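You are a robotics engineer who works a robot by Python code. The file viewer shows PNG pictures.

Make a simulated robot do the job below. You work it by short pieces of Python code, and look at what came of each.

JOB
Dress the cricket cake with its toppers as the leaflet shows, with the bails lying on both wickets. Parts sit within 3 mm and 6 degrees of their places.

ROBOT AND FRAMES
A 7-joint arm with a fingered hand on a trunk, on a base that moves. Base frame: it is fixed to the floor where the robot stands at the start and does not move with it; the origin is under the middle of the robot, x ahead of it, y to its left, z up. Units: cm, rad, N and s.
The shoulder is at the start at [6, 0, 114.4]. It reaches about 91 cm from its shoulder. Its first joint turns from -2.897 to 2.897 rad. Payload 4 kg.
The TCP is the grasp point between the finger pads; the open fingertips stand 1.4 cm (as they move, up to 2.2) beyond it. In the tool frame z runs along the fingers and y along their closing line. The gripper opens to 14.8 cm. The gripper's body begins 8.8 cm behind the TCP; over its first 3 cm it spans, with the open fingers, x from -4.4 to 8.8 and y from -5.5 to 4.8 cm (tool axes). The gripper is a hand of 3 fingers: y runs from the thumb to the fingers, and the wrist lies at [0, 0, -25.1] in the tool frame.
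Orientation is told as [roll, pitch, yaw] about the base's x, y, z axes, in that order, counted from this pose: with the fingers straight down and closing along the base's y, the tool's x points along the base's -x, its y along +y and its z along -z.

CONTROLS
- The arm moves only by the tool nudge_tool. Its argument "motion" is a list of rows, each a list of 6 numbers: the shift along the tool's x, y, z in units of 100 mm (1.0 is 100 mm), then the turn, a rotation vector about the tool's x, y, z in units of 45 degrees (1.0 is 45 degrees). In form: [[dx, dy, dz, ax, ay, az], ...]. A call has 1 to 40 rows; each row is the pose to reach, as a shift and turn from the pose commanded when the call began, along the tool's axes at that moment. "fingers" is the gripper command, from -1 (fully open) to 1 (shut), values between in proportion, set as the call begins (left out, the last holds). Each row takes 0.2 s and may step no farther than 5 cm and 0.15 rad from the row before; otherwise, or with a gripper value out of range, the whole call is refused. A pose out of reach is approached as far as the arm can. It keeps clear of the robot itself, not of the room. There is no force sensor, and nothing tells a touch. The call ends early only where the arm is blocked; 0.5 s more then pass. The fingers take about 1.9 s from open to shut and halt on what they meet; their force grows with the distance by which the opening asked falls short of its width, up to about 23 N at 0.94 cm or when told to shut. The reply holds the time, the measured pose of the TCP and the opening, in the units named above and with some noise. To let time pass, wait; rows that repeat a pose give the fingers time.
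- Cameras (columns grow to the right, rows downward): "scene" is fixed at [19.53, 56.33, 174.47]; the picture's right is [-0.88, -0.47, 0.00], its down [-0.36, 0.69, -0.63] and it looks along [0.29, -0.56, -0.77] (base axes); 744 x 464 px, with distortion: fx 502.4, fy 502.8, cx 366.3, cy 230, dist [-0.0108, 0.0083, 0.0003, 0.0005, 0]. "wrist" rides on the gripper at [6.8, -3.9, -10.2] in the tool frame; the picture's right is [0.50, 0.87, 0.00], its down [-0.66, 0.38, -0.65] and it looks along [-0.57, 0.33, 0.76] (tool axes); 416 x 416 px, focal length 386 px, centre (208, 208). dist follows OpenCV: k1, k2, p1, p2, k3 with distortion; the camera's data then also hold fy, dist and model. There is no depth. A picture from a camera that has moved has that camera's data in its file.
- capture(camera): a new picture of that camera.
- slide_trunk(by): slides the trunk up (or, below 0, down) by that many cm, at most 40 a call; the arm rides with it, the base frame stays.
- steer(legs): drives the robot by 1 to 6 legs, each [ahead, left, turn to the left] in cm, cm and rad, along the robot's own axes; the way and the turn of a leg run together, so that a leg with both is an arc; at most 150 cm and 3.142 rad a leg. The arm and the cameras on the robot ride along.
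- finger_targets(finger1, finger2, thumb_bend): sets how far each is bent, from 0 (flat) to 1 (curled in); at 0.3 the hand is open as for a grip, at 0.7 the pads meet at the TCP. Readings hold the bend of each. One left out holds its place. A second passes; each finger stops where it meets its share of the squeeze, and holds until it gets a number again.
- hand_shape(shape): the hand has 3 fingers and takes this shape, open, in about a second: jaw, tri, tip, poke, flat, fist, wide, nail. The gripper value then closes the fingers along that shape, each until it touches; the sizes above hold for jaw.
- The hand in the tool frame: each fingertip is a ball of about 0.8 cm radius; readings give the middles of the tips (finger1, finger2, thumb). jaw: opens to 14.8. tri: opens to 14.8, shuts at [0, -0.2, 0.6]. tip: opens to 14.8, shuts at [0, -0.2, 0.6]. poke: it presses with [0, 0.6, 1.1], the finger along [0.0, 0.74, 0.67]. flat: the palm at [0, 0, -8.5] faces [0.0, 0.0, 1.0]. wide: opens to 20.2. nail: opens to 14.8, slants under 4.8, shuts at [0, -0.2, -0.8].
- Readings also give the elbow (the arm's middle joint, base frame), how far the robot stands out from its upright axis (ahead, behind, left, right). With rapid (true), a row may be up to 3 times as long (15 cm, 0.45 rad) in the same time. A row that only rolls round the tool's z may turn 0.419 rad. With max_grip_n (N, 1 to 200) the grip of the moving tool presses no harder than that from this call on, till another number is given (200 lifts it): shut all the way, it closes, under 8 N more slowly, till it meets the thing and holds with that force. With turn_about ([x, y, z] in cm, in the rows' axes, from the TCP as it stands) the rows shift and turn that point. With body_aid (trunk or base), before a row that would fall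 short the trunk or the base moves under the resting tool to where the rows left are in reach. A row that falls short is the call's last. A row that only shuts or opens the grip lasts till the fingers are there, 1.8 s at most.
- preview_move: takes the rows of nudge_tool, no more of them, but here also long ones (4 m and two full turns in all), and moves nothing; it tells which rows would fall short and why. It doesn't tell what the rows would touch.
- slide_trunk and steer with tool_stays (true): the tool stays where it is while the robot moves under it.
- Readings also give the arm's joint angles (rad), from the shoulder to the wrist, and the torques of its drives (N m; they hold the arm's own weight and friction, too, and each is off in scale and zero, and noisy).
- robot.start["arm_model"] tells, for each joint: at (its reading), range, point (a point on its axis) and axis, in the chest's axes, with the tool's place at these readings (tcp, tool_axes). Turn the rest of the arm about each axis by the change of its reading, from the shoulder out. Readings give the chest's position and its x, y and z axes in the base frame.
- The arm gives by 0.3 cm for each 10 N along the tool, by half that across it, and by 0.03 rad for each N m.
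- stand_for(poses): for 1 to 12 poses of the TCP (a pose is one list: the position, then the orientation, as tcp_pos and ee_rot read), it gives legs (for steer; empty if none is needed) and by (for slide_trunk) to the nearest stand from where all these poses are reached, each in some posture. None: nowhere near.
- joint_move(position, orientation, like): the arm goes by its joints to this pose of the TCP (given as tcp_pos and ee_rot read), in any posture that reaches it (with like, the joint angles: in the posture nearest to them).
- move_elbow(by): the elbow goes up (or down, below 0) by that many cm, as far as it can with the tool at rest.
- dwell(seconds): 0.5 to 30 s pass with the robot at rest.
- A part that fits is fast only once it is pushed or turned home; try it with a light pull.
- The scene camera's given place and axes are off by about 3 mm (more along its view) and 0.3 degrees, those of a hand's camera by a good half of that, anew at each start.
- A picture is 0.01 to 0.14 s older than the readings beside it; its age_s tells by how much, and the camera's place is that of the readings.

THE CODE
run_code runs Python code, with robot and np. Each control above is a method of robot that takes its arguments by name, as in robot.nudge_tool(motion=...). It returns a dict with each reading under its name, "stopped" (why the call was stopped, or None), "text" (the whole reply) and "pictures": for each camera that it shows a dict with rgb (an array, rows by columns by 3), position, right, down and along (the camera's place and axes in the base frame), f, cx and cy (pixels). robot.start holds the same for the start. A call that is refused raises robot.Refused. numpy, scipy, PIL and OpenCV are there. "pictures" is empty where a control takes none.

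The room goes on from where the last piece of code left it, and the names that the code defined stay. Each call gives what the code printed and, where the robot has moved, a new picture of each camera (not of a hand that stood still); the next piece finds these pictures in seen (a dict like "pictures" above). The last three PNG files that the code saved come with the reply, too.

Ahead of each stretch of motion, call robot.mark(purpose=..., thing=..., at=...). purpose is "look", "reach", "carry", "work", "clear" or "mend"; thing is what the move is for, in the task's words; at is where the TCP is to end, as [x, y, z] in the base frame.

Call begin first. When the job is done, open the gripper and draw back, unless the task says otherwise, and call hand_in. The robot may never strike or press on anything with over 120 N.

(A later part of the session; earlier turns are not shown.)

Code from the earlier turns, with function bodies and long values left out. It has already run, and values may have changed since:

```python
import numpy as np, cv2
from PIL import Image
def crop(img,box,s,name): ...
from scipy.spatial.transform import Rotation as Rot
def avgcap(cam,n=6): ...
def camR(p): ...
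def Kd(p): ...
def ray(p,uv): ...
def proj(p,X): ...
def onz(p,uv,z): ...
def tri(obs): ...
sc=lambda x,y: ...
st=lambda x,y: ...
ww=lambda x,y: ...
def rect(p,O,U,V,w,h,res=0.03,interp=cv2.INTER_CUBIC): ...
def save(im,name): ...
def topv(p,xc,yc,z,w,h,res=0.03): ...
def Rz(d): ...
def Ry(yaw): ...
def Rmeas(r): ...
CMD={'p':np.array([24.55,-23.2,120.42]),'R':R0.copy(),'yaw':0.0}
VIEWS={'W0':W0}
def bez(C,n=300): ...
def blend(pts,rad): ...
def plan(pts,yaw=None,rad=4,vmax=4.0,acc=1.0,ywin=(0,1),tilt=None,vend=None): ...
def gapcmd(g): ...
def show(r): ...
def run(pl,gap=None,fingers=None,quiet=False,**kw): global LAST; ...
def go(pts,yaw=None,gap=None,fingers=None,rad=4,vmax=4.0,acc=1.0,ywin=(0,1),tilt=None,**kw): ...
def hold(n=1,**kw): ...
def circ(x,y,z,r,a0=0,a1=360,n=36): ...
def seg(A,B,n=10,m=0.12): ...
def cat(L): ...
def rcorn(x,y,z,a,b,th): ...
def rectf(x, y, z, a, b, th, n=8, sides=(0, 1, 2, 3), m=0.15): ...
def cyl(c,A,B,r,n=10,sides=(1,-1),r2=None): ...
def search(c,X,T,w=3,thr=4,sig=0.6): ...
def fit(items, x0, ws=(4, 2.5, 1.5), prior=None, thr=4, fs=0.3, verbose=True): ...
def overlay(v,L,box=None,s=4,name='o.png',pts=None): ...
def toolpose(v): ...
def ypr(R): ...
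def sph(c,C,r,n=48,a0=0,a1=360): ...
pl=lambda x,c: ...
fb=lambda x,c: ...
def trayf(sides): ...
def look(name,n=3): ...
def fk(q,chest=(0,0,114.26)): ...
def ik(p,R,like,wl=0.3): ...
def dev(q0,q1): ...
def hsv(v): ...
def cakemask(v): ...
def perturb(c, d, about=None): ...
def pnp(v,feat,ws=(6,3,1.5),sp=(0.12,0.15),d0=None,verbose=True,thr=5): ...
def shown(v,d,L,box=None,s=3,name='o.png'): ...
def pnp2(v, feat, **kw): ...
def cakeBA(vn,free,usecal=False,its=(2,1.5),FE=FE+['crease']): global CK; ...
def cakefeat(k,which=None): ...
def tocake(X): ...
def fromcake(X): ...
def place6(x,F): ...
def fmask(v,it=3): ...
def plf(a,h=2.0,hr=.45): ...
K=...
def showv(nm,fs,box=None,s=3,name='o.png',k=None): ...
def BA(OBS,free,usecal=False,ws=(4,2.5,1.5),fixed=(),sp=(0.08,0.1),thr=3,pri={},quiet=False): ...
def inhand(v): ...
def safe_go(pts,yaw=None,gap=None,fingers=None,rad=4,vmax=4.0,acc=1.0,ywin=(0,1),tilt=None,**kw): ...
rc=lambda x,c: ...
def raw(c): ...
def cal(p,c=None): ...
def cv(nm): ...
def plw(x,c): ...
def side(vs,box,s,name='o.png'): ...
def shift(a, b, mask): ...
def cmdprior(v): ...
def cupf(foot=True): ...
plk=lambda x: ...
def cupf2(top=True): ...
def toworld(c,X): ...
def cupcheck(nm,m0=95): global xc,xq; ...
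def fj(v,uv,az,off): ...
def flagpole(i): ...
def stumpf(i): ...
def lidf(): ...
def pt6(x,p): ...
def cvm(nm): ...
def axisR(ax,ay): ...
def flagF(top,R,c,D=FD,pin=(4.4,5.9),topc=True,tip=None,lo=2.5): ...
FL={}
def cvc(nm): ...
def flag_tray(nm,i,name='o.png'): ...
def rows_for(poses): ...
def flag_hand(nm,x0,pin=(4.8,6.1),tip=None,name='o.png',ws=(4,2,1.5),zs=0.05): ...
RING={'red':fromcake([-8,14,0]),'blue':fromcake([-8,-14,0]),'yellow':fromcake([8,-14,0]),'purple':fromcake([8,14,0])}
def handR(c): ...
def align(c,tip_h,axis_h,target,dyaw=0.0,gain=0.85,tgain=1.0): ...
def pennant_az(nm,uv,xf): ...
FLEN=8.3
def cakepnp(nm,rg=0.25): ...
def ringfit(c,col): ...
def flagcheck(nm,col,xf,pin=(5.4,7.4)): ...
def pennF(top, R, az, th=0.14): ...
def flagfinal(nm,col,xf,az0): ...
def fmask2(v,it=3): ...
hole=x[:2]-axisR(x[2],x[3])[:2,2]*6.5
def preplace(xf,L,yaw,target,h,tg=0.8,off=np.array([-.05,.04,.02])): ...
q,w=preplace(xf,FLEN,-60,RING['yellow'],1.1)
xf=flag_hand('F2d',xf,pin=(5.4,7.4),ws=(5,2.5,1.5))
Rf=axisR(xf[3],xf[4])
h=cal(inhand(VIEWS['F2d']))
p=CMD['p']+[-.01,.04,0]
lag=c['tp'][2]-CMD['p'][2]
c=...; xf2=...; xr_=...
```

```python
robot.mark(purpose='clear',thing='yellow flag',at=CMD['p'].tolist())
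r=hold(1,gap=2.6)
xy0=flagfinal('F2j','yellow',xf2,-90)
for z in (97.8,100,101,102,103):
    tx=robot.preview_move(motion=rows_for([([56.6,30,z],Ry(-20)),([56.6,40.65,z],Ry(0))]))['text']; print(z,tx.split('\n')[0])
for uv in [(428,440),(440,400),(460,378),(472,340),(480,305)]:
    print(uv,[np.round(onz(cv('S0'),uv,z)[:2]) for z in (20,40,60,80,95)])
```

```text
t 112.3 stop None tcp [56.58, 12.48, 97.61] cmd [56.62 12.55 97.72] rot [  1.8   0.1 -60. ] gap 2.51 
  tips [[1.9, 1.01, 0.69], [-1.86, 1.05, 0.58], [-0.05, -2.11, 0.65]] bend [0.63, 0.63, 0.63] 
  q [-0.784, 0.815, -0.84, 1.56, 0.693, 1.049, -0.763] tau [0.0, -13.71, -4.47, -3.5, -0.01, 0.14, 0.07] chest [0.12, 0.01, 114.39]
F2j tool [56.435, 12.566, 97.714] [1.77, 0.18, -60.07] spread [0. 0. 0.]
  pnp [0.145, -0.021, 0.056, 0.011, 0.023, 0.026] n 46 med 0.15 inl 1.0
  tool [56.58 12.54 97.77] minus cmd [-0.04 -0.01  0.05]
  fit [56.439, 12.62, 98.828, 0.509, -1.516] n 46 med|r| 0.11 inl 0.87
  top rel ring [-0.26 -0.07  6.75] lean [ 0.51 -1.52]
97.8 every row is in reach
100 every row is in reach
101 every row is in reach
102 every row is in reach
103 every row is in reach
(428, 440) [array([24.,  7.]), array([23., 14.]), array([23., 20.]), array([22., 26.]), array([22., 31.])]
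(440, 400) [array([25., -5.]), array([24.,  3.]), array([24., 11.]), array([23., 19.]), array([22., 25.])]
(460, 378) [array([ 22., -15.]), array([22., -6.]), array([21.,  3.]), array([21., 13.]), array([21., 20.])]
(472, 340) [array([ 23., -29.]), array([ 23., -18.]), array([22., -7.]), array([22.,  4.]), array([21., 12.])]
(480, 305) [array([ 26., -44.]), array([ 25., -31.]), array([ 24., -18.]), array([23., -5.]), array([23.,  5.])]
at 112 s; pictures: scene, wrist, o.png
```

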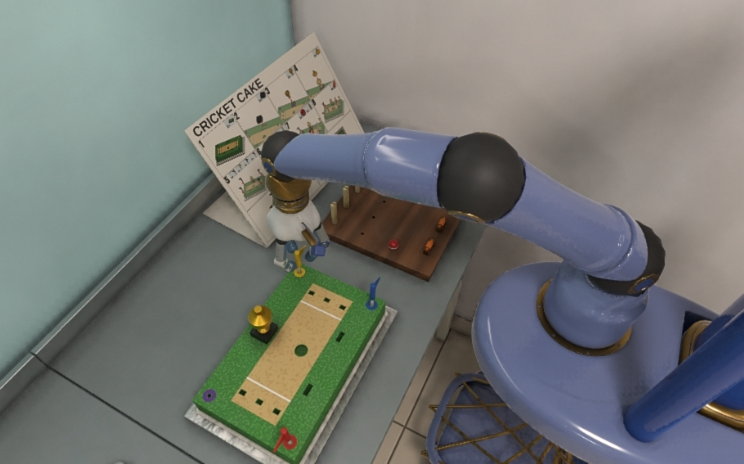

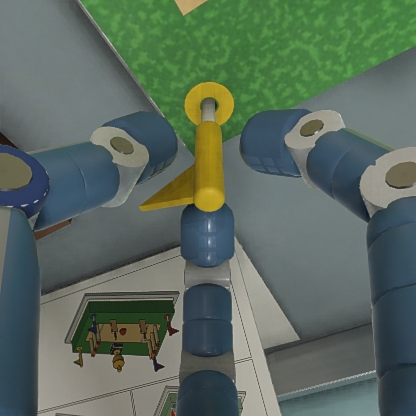

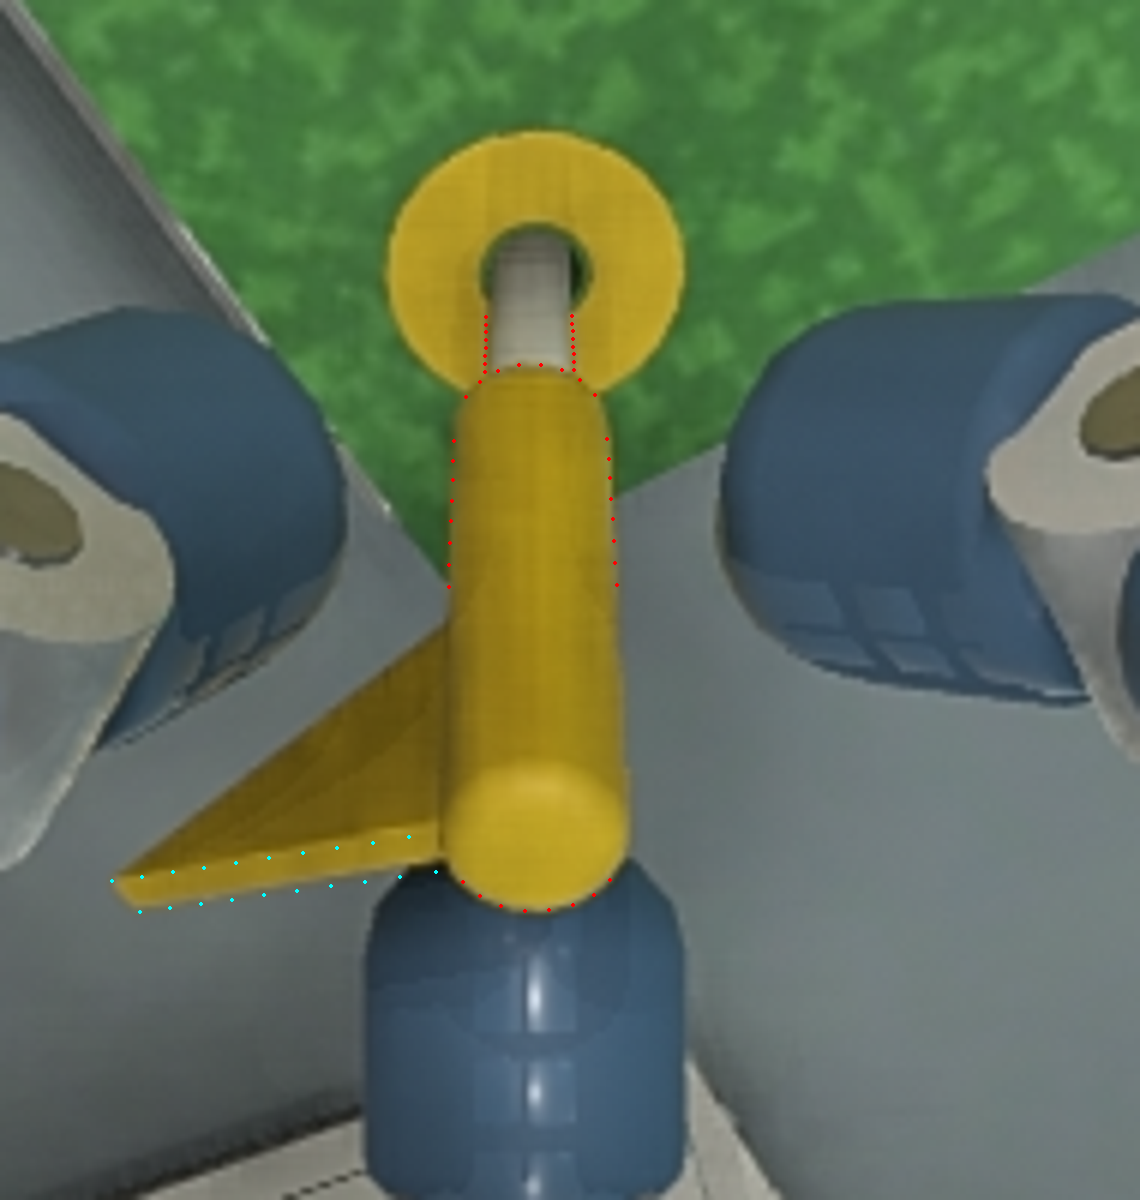

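```python
robot.mark(purpose='reach',thing='purple flag',at=[51.95,-20.65,94.35])
p=CMD['p']
r=safe_go([[p[0],p[1],102.7],[51.95,-20.7,101.5],[51.95,-20.7,97.3]],yaw=-180,tilt=[0,0,0],rad=[2.2,3.8],ywin=(.1,.9))
FL[3][2]=94.69
look('F3a'); x=flag_tray('F3a',3); hole=x[:2]-axisR(x[2],x[3])[:2,2]*6.5; print('hole',hole)
```

```text
t 117.1 stop None tcp [52.0, -20.65, 97.27] cmd [ 51.95 -20.7   97.3 ] rot [ -0.1  -0.1 179.9] gap 2.51 
  tips [[1.9, 1.01, 0.69], [-1.86, 1.05, 0.58], [-0.05, -2.11, 0.65]] bend [0.63, 0.63, 0.63] 
  q [-0.307, 1.014, -1.204, 1.607, 0.993, 1.243, 0.478] tau [-0.36, -13.93, -6.78, -2.13, 0.05, 0.02, 0.0] chest [0.06, -0.01, 114.4]
F3a tool [51.841, -20.681, 97.375] [-0.1, 0.07, 179.9] spread [0. 0. 0.]
  fit [51.874, -20.839, 1.728, 1.172] n 46 med|r| 0.28 inl 0.76
hole [ 51.74 -20.64]
at 117 s; pictures: scene, wrist, o.png
```

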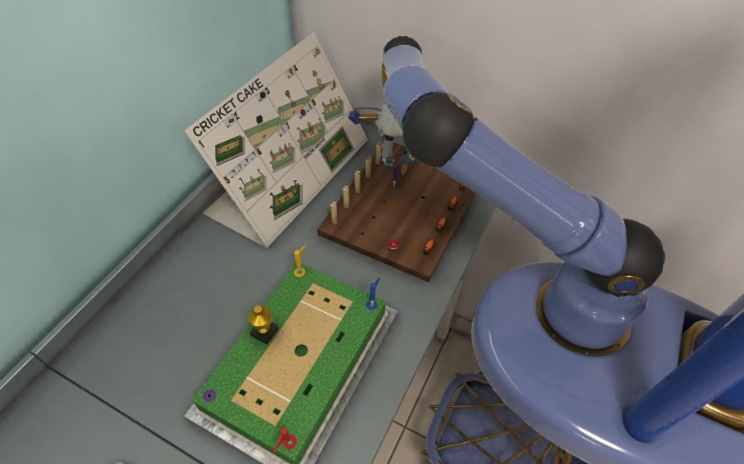

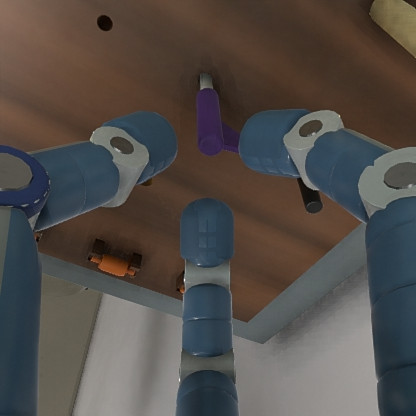

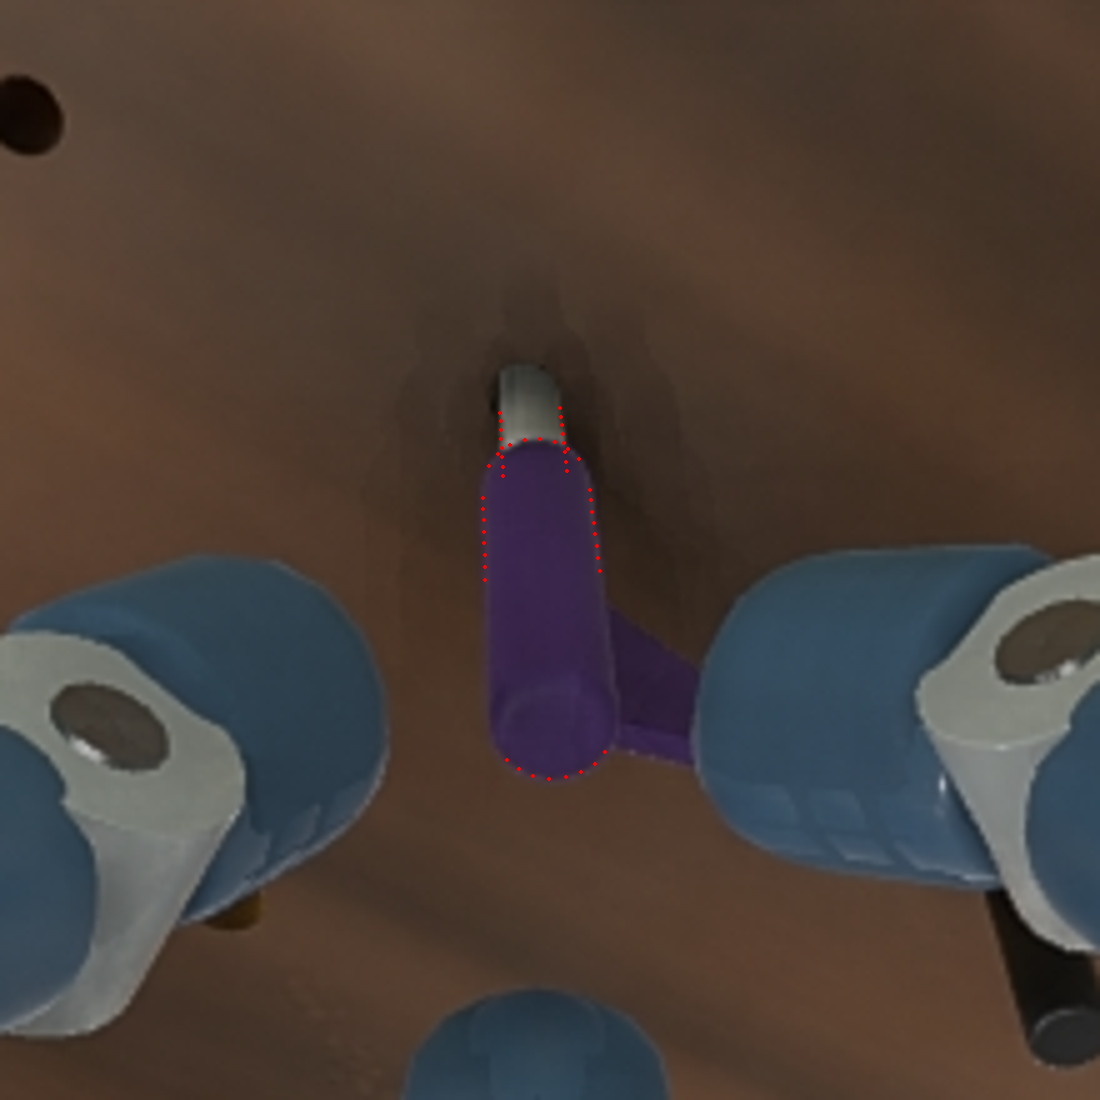

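```python
r=safe_go([[hole[0]+.1,hole[1]+.03,94.35]],acc=0.5,quiet=True)
r=hold(1,fingers=1.0,max_grip_n=12)
look('F3c'); xf=flag_hand('F3c',[0.1,0.1,0.43,-1,0],ws=(5,2.5,1.5))
```

```text
t 119.8 stop None tcp [51.87, -20.68, 94.25] cmd [ 51.84 -20.61  94.35] rot [  0.   -0.1 179.9] gap 0.55 
  tips [[0.88, 0.41, 0.58], [-1.03, 0.62, 0.55], [0.03, -0.94, 0.55]] bend [0.69, 0.68, 0.69] 
  q [-0.295, 1.045, -1.157, 1.634, 1.028, 1.183, 0.457] tau [0.08, -13.66, -6.67, -2.18, 0.03, 0.1, 0.03] chest [0.05, -0.01, 114.4]
F3c tool [51.802, -20.537, 94.347] [-0.01, 0.1, 179.98] spread [0. 0. 0.]
  fit [0.089, 0.125, 0.439, -1.203, 0.177] n 33 med|r| 0.11 inl 0.82
at 120 s; pictures: scene, wrist, o.png
```

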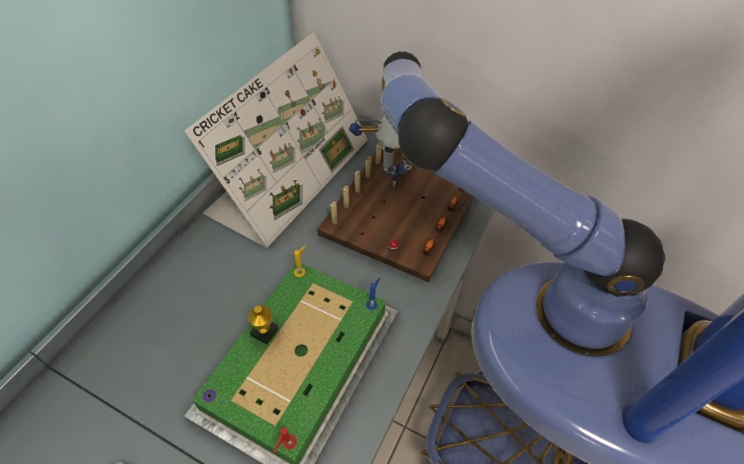

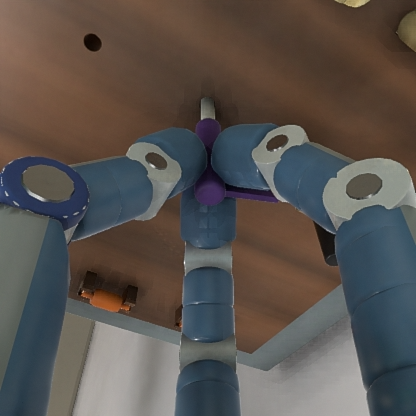

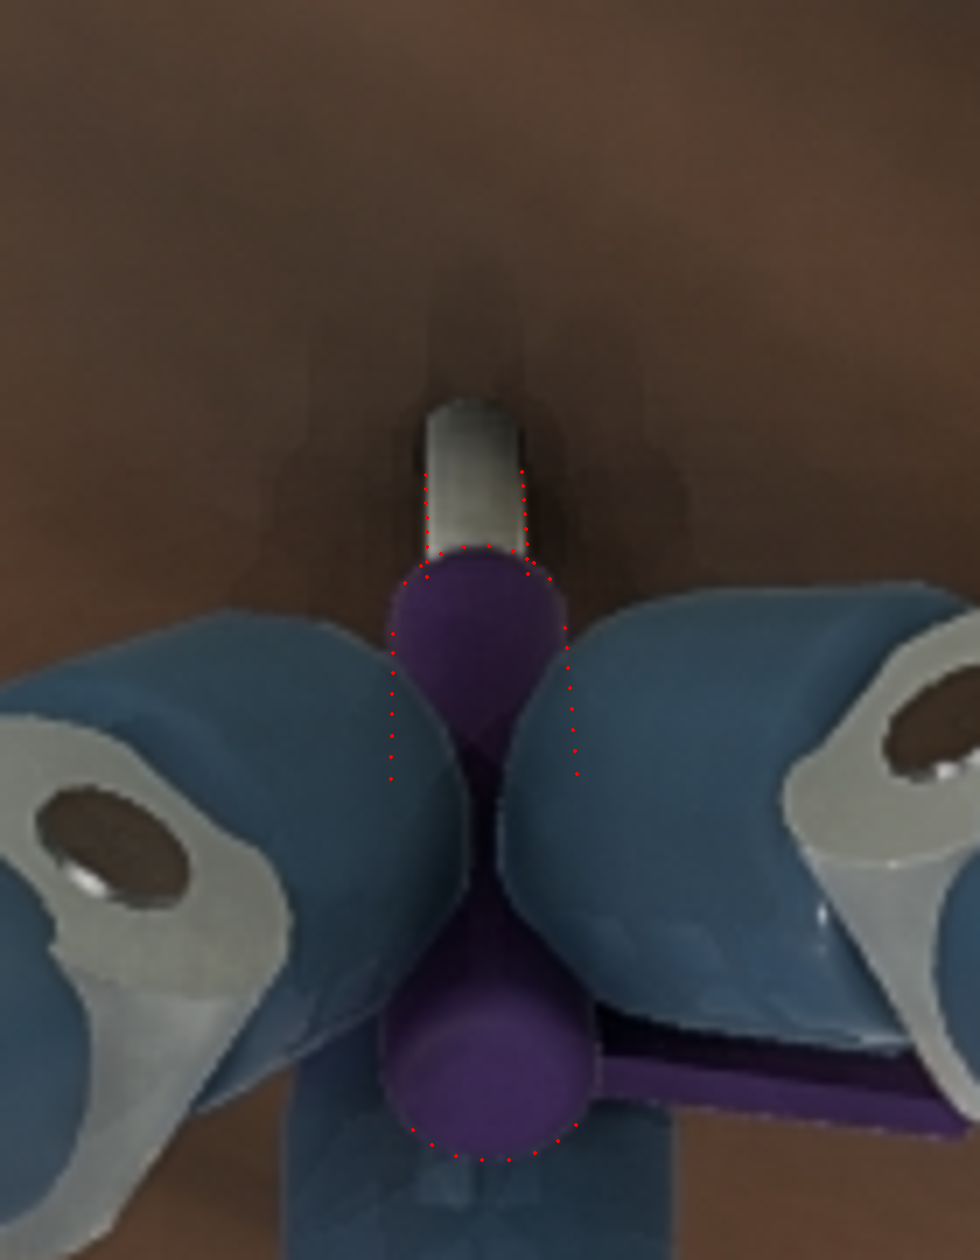

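```python
q,w=preplace(xf,FLEN,0,RING['purple'],1.1); print(q,np.degrees(w))
robot.mark(purpose='carry',thing='purple flag',at=[q[0],q[1],97.9])
p=CMD['p']
r=safe_go([[p[0],p[1],103.5],[48.5,31,103.5],[q[0],q[1],102.3],q],yaw=0,tilt=w,rad=[4.5,6,1.2],ywin=(.08,.9))
look('F3d'); c=cakepnp('F3d',0.4); xr_=ringfit(c,'purple'); xf=flag_hand('F3d',xf,pin=(5.4,7.4),ws=(5,2.5,1.5))
Rf=axisR(xf[3],xf[4]); p,yw,tl=align(c,xf[:3]-Rf[:,2]*FLEN,Rf[:,2],np.r_[xr_[:2],K['cz']+.5])
h=cal(inhand(VIEWS['F3d'])); h['done']=True; overlay(h,[pennF(xf[:3],axisR(xf[3],xf[4]),90)],(180,150,290,220),10,'o2.png')
```

```text
[ 56.62  40.57 101.02] [ 0.96 -0.14  0.  ]
t 126.5 stop None tcp [56.44, 40.47, 100.92] cmd [ 56.62  40.57 101.02] rot [ 0.9 -0.1  0.1] gap 0.59 
  tips [[0.88, 0.41, 0.58], [-1.03, 0.62, 0.55], [0.05, -0.85, 0.47]] bend [0.69, 0.68, 0.69] 
  q [-0.813, 1.159, -0.56, 0.55, 0.524, 1.496, -1.042] tau [-0.27, -18.42, -1.95, -4.04, 0.0, 0.08, 0.01] chest [-0.04, -0.01, 114.41]
F3d tool [56.468, 40.639, 101.05] [0.98, -0.1, 0.22] spread [0. 0. 0.]
  pnp [-0.051, -0.106, 0.032, -0.02, 0.029, -0.02] n 50 med 0.07 inl 0.98
  tool [ 56.42  40.53 101.08] minus cmd [-0.2  -0.04  0.07]
  fit [56.654, 40.701] n 40 med|r| 0.1 inl 1.0
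  fit [0.135, 0.134, 0.449, -0.627, 0.336] n 33 med|r| 0.11 inl 1.0
  tip [ 7.86 14.01  1.16] err [ 0.14 -0.01 -0.66] lean [-0.33 -0.26  0.  ] dyaw 0.0
at 127 s; pictures: scene, wrist, o.png, o2.png
```

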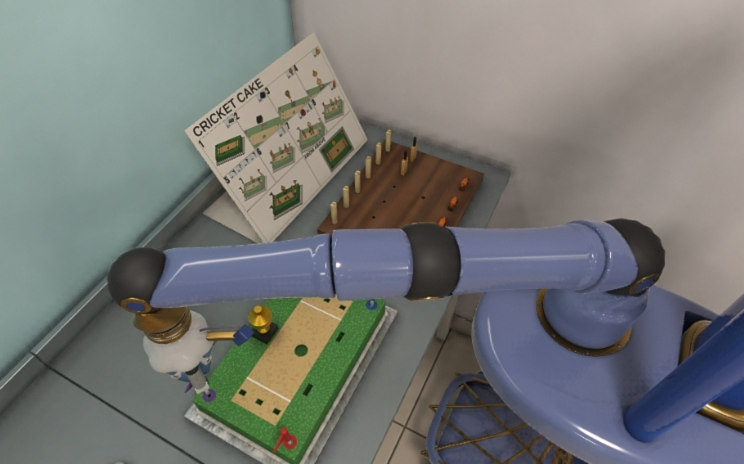

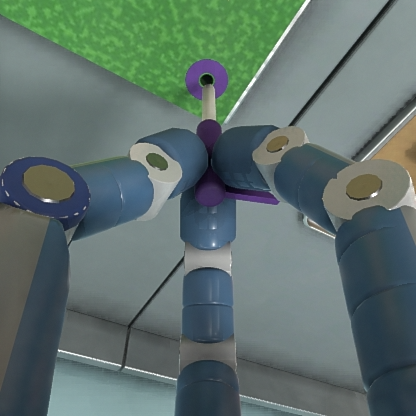

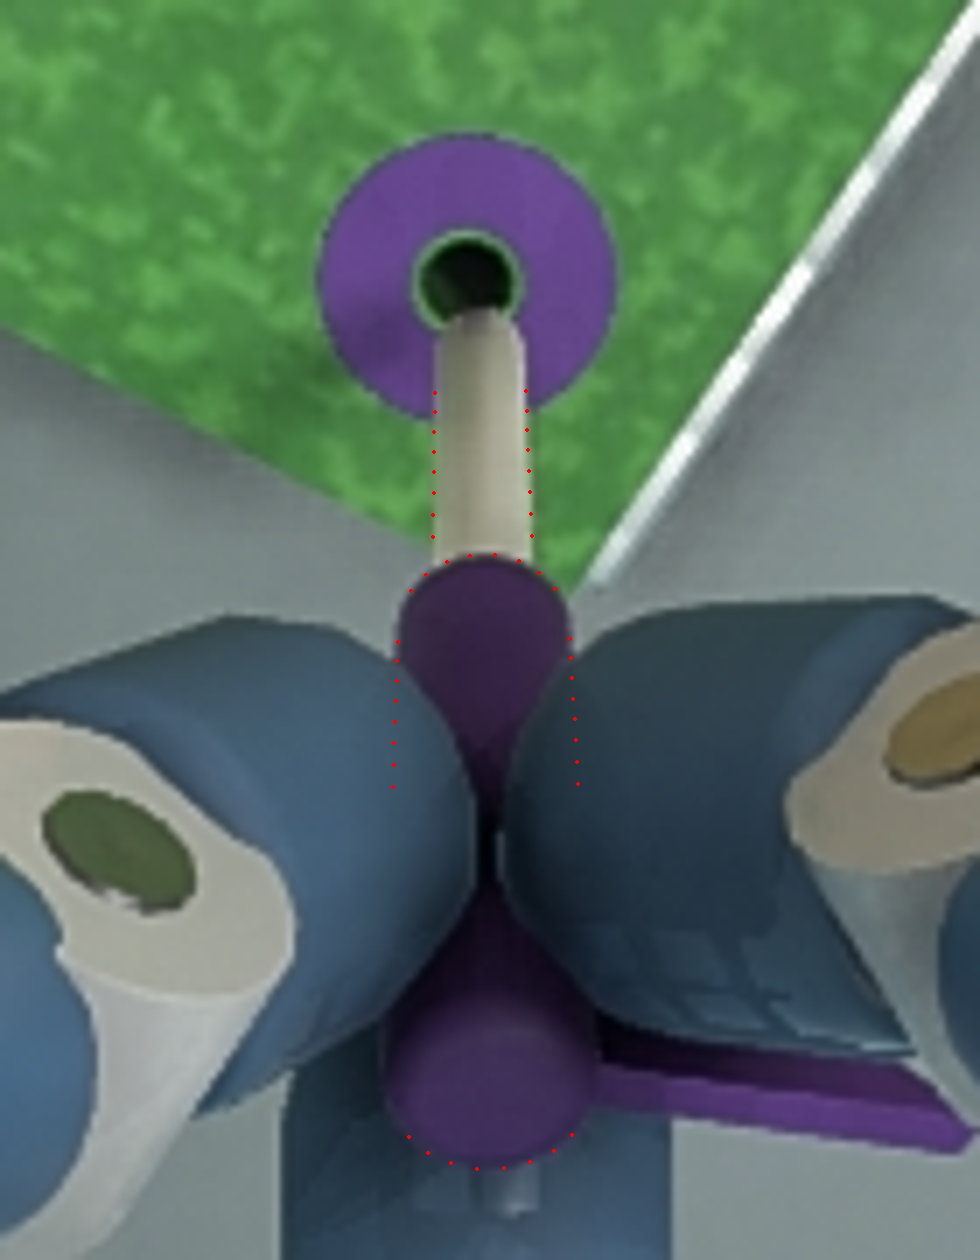

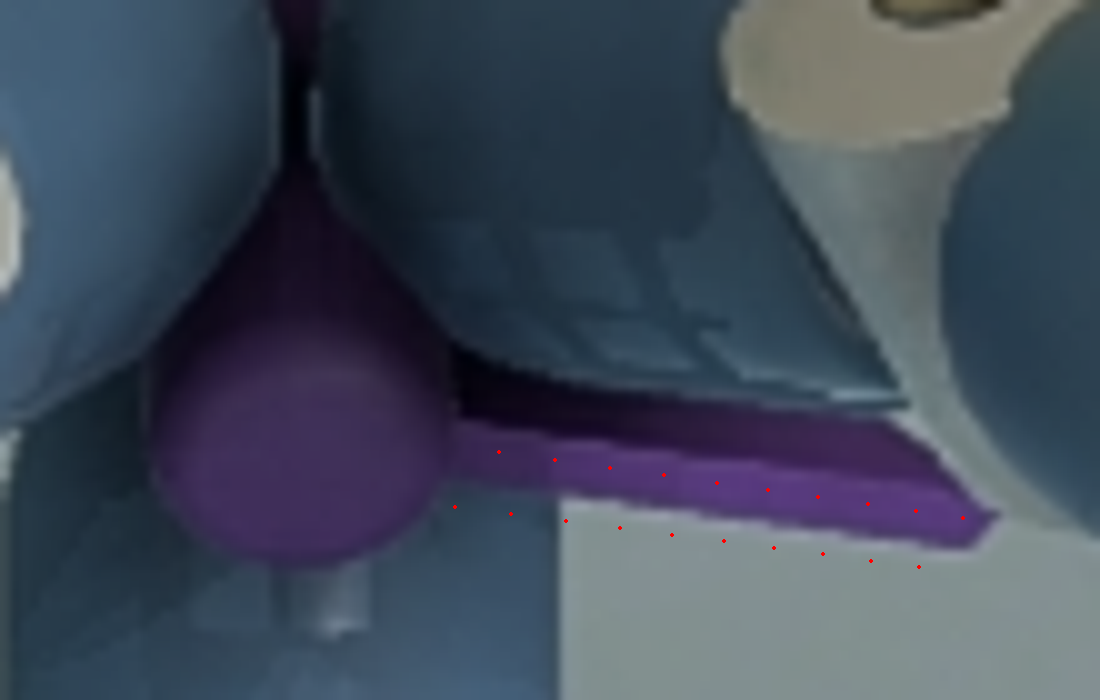

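```python
p,yw,tl=align(c,xf[:3]-Rf[:,2]*FLEN,Rf[:,2],np.r_[xr_[:2],K['cz']+.45],dyaw=-1.5,tgain=0)
r=safe_go([p],yaw=yw,acc=0.3)
c,xr_,xf=flagcheck('F3e','purple',xf)
```

```text
tip [ 7.86 14.01  1.16] err [ 0.14 -0.01 -0.71] lean [-0. -0.  0.] dyaw -1.5
t 127.4 stop None tcp [56.67, 40.55, 100.34] cmd [ 56.73  40.57 100.31] rot [ 1.  -0.1 -1.2] gap 0.59 
  tips [[0.88, 0.41, 0.58], [-1.03, 0.62, 0.55], [0.05, -0.85, 0.47]] bend [0.69, 0.68, 0.69] 
  q [-0.812, 1.173, -0.559, 0.545, 0.527, 1.487, -1.018] tau [-0.35, -18.61, -1.63, -3.74, -0.01, 0.03, 0.02] chest [-0.01, -0.02, 114.41]
F3e tool [56.702, 40.644, 100.328] [0.98, 0.01, -1.26] spread [0. 0. 0.]
  pnp [-0.108, -0.006, 0.088, -0.017, 0.005, 0.058] n 49 med 0.09 inl 1.0
  tool [ 56.59  40.64 100.42] minus cmd [-0.14  0.07  0.11]
  fit [56.654, 40.7] n 40 med|r| 0.13 inl 1.0
  fit [0.127, 0.127, 0.46, -0.586, 0.273] n 33 med|r| 0.11 inl 1.0
  tip-hole [0.03 0.11 0.5 ] lean [ 0.28 -0.38]
at 127 s; pictures: scene, wrist, o.png
```

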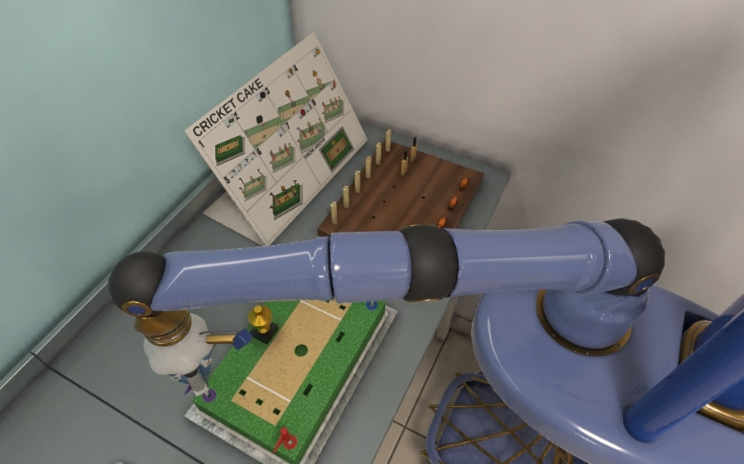

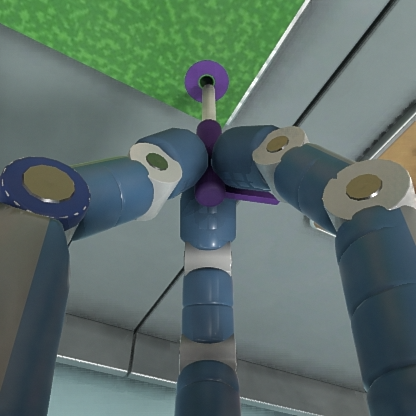

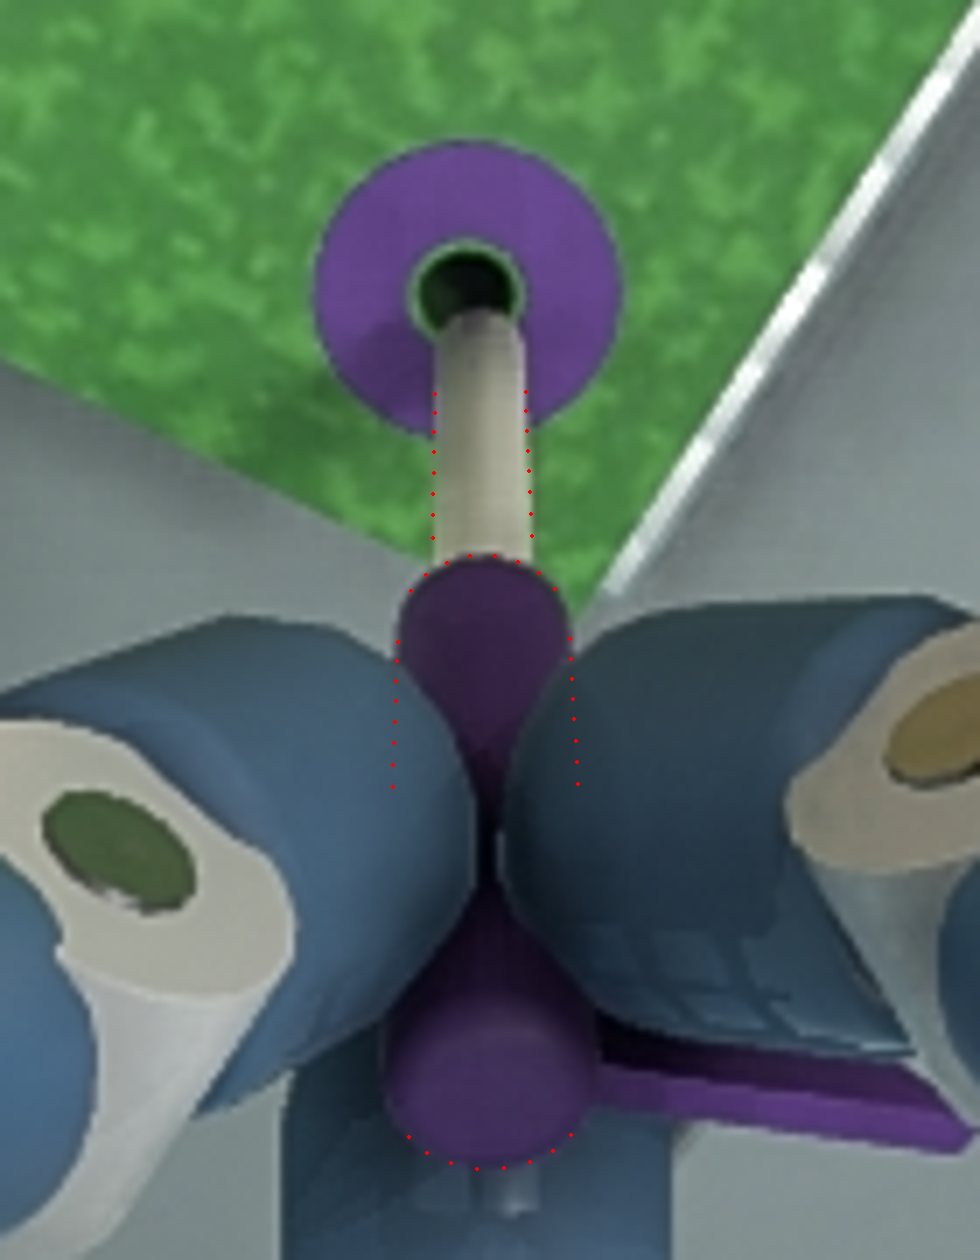

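```python
r=safe_go([CMD['p']+[-.02,-.09,-.3]],acc=0.2)
c,xr_,xf=flagcheck('F3f','purple',xf)
```

```text
t 128.4 stop None tcp [56.73, 40.52, 99.92] cmd [ 56.71  40.48 100.01] rot [ 1.  -0.1 -1.2] gap 0.59 
  tips [[0.88, 0.41, 0.58], [-1.03, 0.62, 0.55], [0.05, -0.85, 0.47]] bend [0.69, 0.68, 0.69] 
  q [-0.813, 1.171, -0.559, 0.559, 0.525, 1.475, -1.023] tau [-0.01, -18.06, -2.01, -4.13, -0.01, 0.14, 0.05] chest [-0.0, -0.02, 114.41]
F3f tool [56.65, 40.596, 99.977] [0.91, -0.03, -1.14] spread [0. 0. 0.]
  pnp [0.006, -0.044, 0.117, 0.007, 0.01, -0.031] n 49 med 0.08 inl 1.0
  tool [ 56.66  40.55 100.09] minus cmd [-0.06  0.07  0.08]
  fit [56.65, 40.699] n 40 med|r| 0.13 inl 1.0
  fit [0.12, 0.121, 0.468, -0.503, 0.194] n 34 med|r| 0.1 inl 0.97
  tip-hole [0.1  0.03 0.19] lean [ 0.17 -0.42]
at 128 s; pictures: scene, wrist, o.png
```

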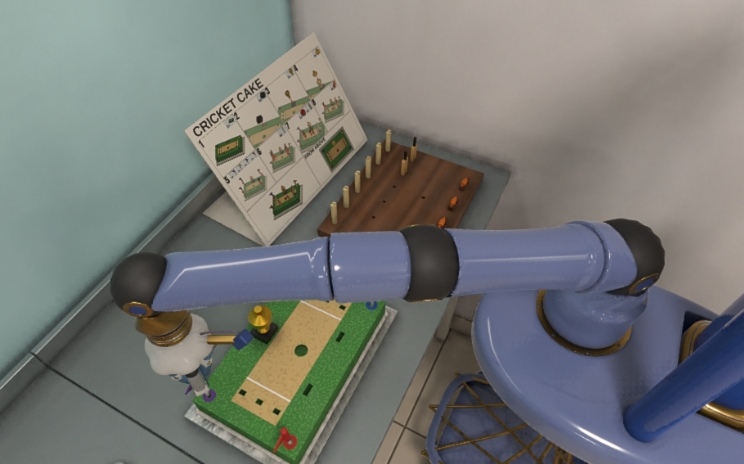

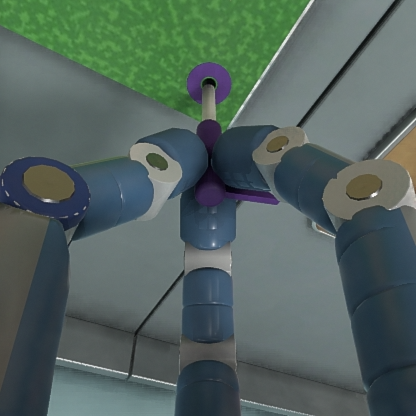

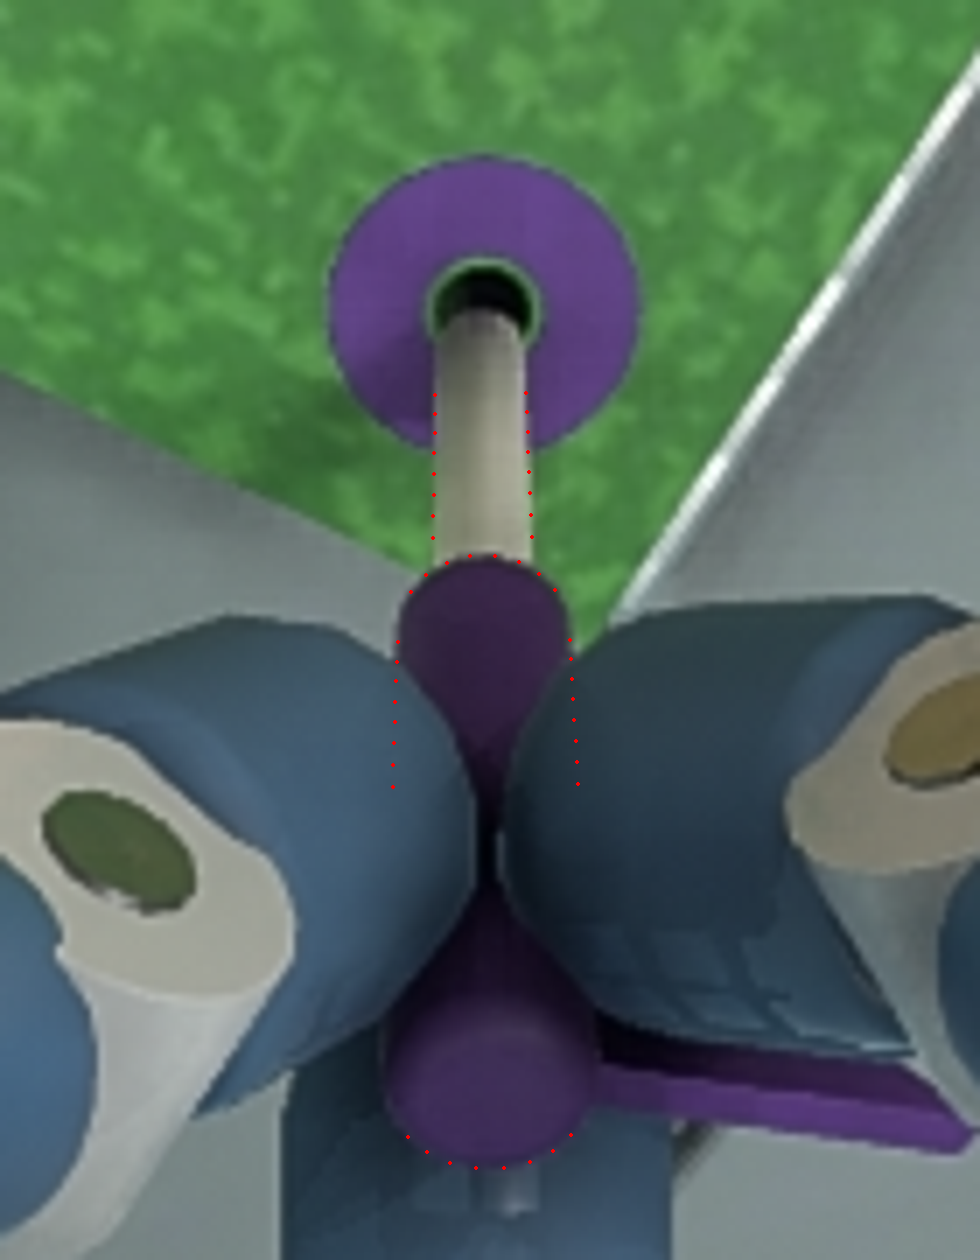

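```python
robot.mark(purpose='work',thing='purple flag',at=[56.64,40.45,97.75])
p=CMD['p']+[-.075,-.03,0]
r=safe_go([p+[0,0,-.08],p+[0,0,-.6]],acc=0.1,vmax=0.2,rad=.05)
c,xr_,xf2=flagcheck('F3g','purple',xf,pin=(5.4,7.0))
lag=c['tp'][2]-CMD['p'][2]; print(lag)
if lag<0.16 and np.linalg.norm(xf2[:2]-xf[:2])<0.1:
    r=safe_go([[p[0],p[1],97.68]],acc=0.15,vmax=0.35)
    c,xr_,xf2=flagcheck('F3h','purple',xf2,pin=(5.1,5.7))
```

```text
t 129.8 stop None tcp [56.63, 40.42, 99.42] cmd [56.64 40.45 99.41] rot [ 1.2 -0.1 -1.3] gap 0.59 
  tips [[0.88, 0.41, 0.58], [-1.03, 0.62, 0.55], [0.05, -0.85, 0.47]] bend [0.69, 0.68, 0.69] 
  q [-0.824, 1.161, -0.557, 0.602, 0.524, 1.447, -1.031] tau [-0.1, -18.31, -2.2, -4.01, -0.11, 0.09, 0.0] chest [-0.02, -0.02, 114.41]
F3g tool [56.609, 40.447, 99.33] [0.96, -0.11, -1.21] spread [0. 0. 0.]
  pnp [-0.094, 0.043, 0.163, 0.004, 0.022, 0.007] n 48 med 0.1 inl 0.96
  tool [56.52 40.49 99.49] minus cmd [-0.12  0.04  0.08]
  fit [56.651, 40.703] n 40 med|r| 0.13 inl 1.0
  fit [0.115, 0.117, 0.474, -0.46, 0.158] n 34 med|r| 0.1 inl 0.97
  tip-hole [-0.03 -0.03 -0.41] lean [ 0.06 -0.51]
0.08446422884314586
t 131.6 stop None tcp [56.73, 40.53, 97.9] cmd [56.64 40.45 97.68] rot [ 1.2 -0.2 -1.3] gap 0.59 
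  tips [[0.88, 0.41, 0.58], [-1.03, 0.62, 0.55], [0.05, -0.85, 0.47]] bend [0.69, 0.69, 0.69] 
  q [-0.829, 1.173, -0.55, 0.625, 0.524, 1.41, -1.038] tau [0.15, -15.21, -1.46, -3.06, -0.02, 0.2, 0.08] chest [-0.04, -0.04, 114.42]
F3h tool [56.613, 40.546, 97.963] [1.09, -0.23, -1.24] spread [0. 0. 0.]
  pnp [-0.013, 0.027, -0.093, -0.042, -0.018, 0.324] n 44 med 0.08 inl 0.98
  tool [56.6  40.57 97.87] minus cmd [-0.04  0.12  0.19]
  fit [56.654, 40.695] n 40 med|r| 0.06 inl 1.0
  fit [0.16, 0.172, 0.442, -0.926, 0.273] n 34 med|r| 0.15 inl 1.0
  tip-hole [ 0.1   0.06 -2.06] lean [ 0.02 -0.12]
at 132 s; pictures: scene, wrist, o.png
```

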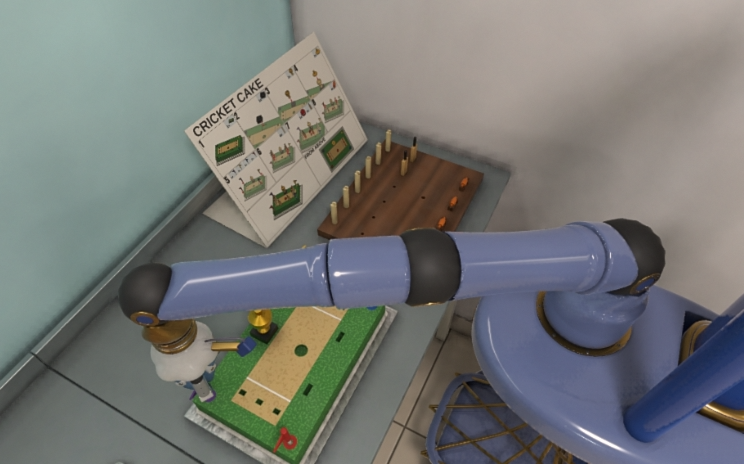

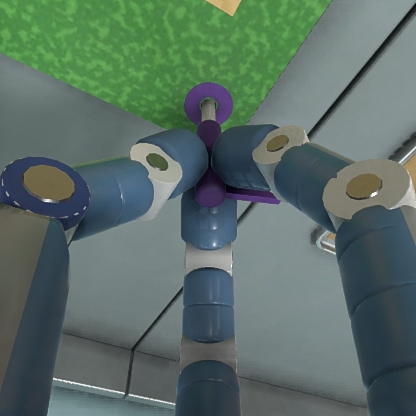

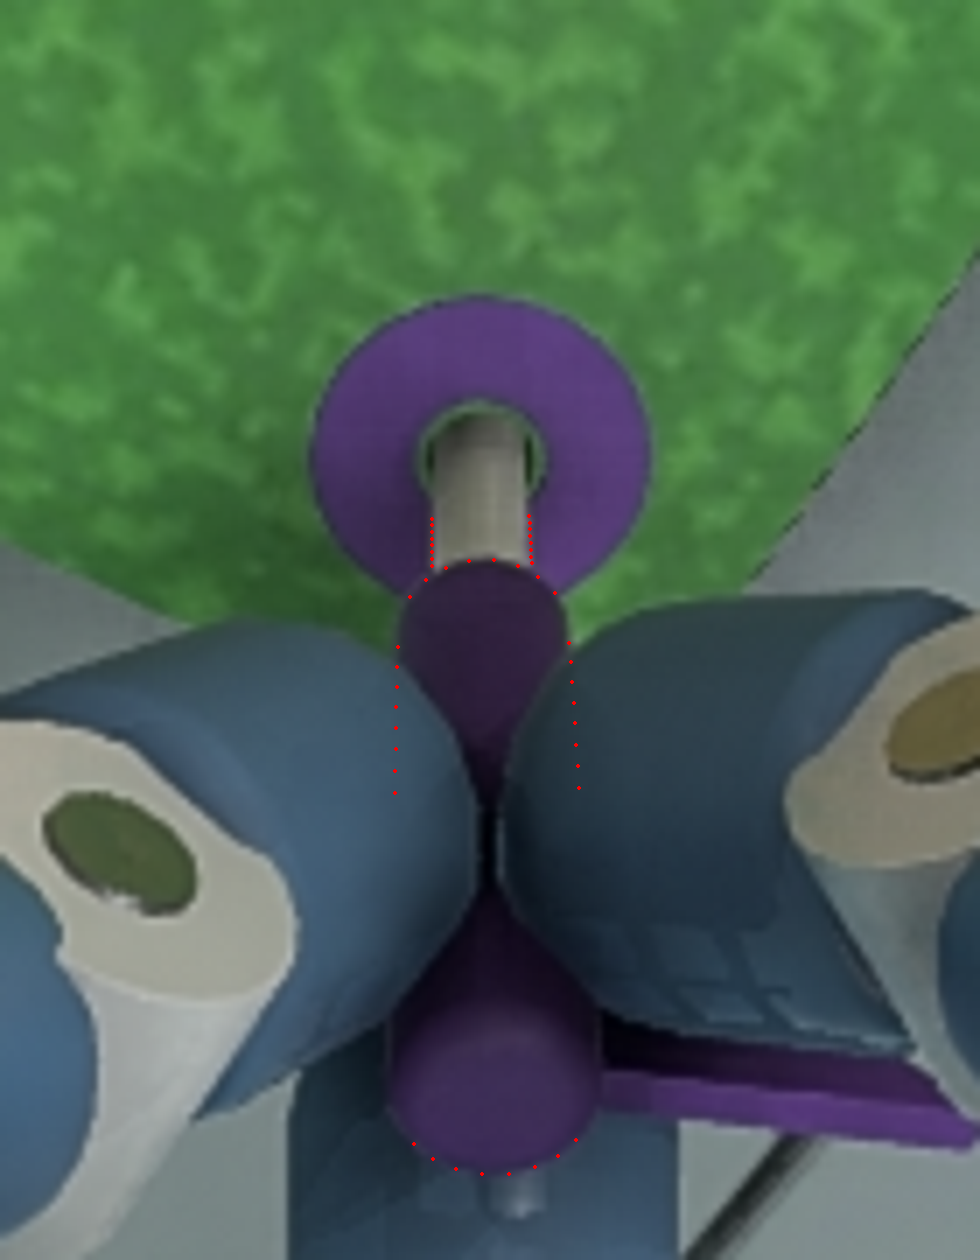

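```python
robot.mark(purpose='clear',thing='purple flag',at=CMD['p'].tolist())
r=hold(1,gap=2.6)
xp0=flagfinal('F3j','purple',xf2,90)
def tiles(L,s,name,cols=None):
    ims=[]
    for v,box in L:
        v=VIEWS[v] if isinstance(v,str) else v
        ims.append(np.array(Image.fromarray(v['rgb'][box[1]:box[3],box[0]:box[2]]).resize(((box[2]-box[0])*s,(box[3]-box[1])*s),Image.BICUBIC)))
    H=max(i.shape[0] for i in ims); save(np.hstack([np.pad(i,((0,H-i.shape[0]),(0,4),(0,0))) for i in ims]),name)
tiles([('F1c',(250,190,310,310)),('F2a',(250,160,305,260)),('W22',(10,215,80,330))],8,'o2.png')
tiles([('F0c',(320,0,416,70)),('F3a',(350,0,416,70))],9,'o3.png')
```

```text
t 133.0 stop None tcp [56.64, 40.5, 97.61] cmd [56.64 40.45 97.68] rot [ 1.   0.  -1.3] gap 2.57 
  tips [[1.81, 1.02, 0.61], [-1.87, 0.96, 0.69], [0.01, -2.09, 0.58]] bend [0.63, 0.63, 0.63] 
  q [-0.829, 1.175, -0.548, 0.628, 0.524, 1.408, -1.038] tau [-0.05, -18.32, -1.93, -3.9, -0.07, 0.14, 0.09] chest [-0.02, -0.02, 114.41]
F3j tool [56.533, 40.504, 97.636] [1.0, -0.14, -1.2] spread [0. 0. 0.]
  pnp [0.047, 0.036, 0.085, -0.035, 0.036, 0.031] n 45 med 0.11 inl 0.98
  tool [56.58 40.54 97.72] minus cmd [-0.06  0.09  0.04]
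  fit [56.641, 40.871, 98.611, -1.107, -0.443] n 46 med|r| 0.16 inl 0.98
  top rel ring [-0.01  0.18  6.53] lean [-1.11 -0.44]
at 133 s; pictures: scene, wrist, o.png, o2.png, o3.png
```

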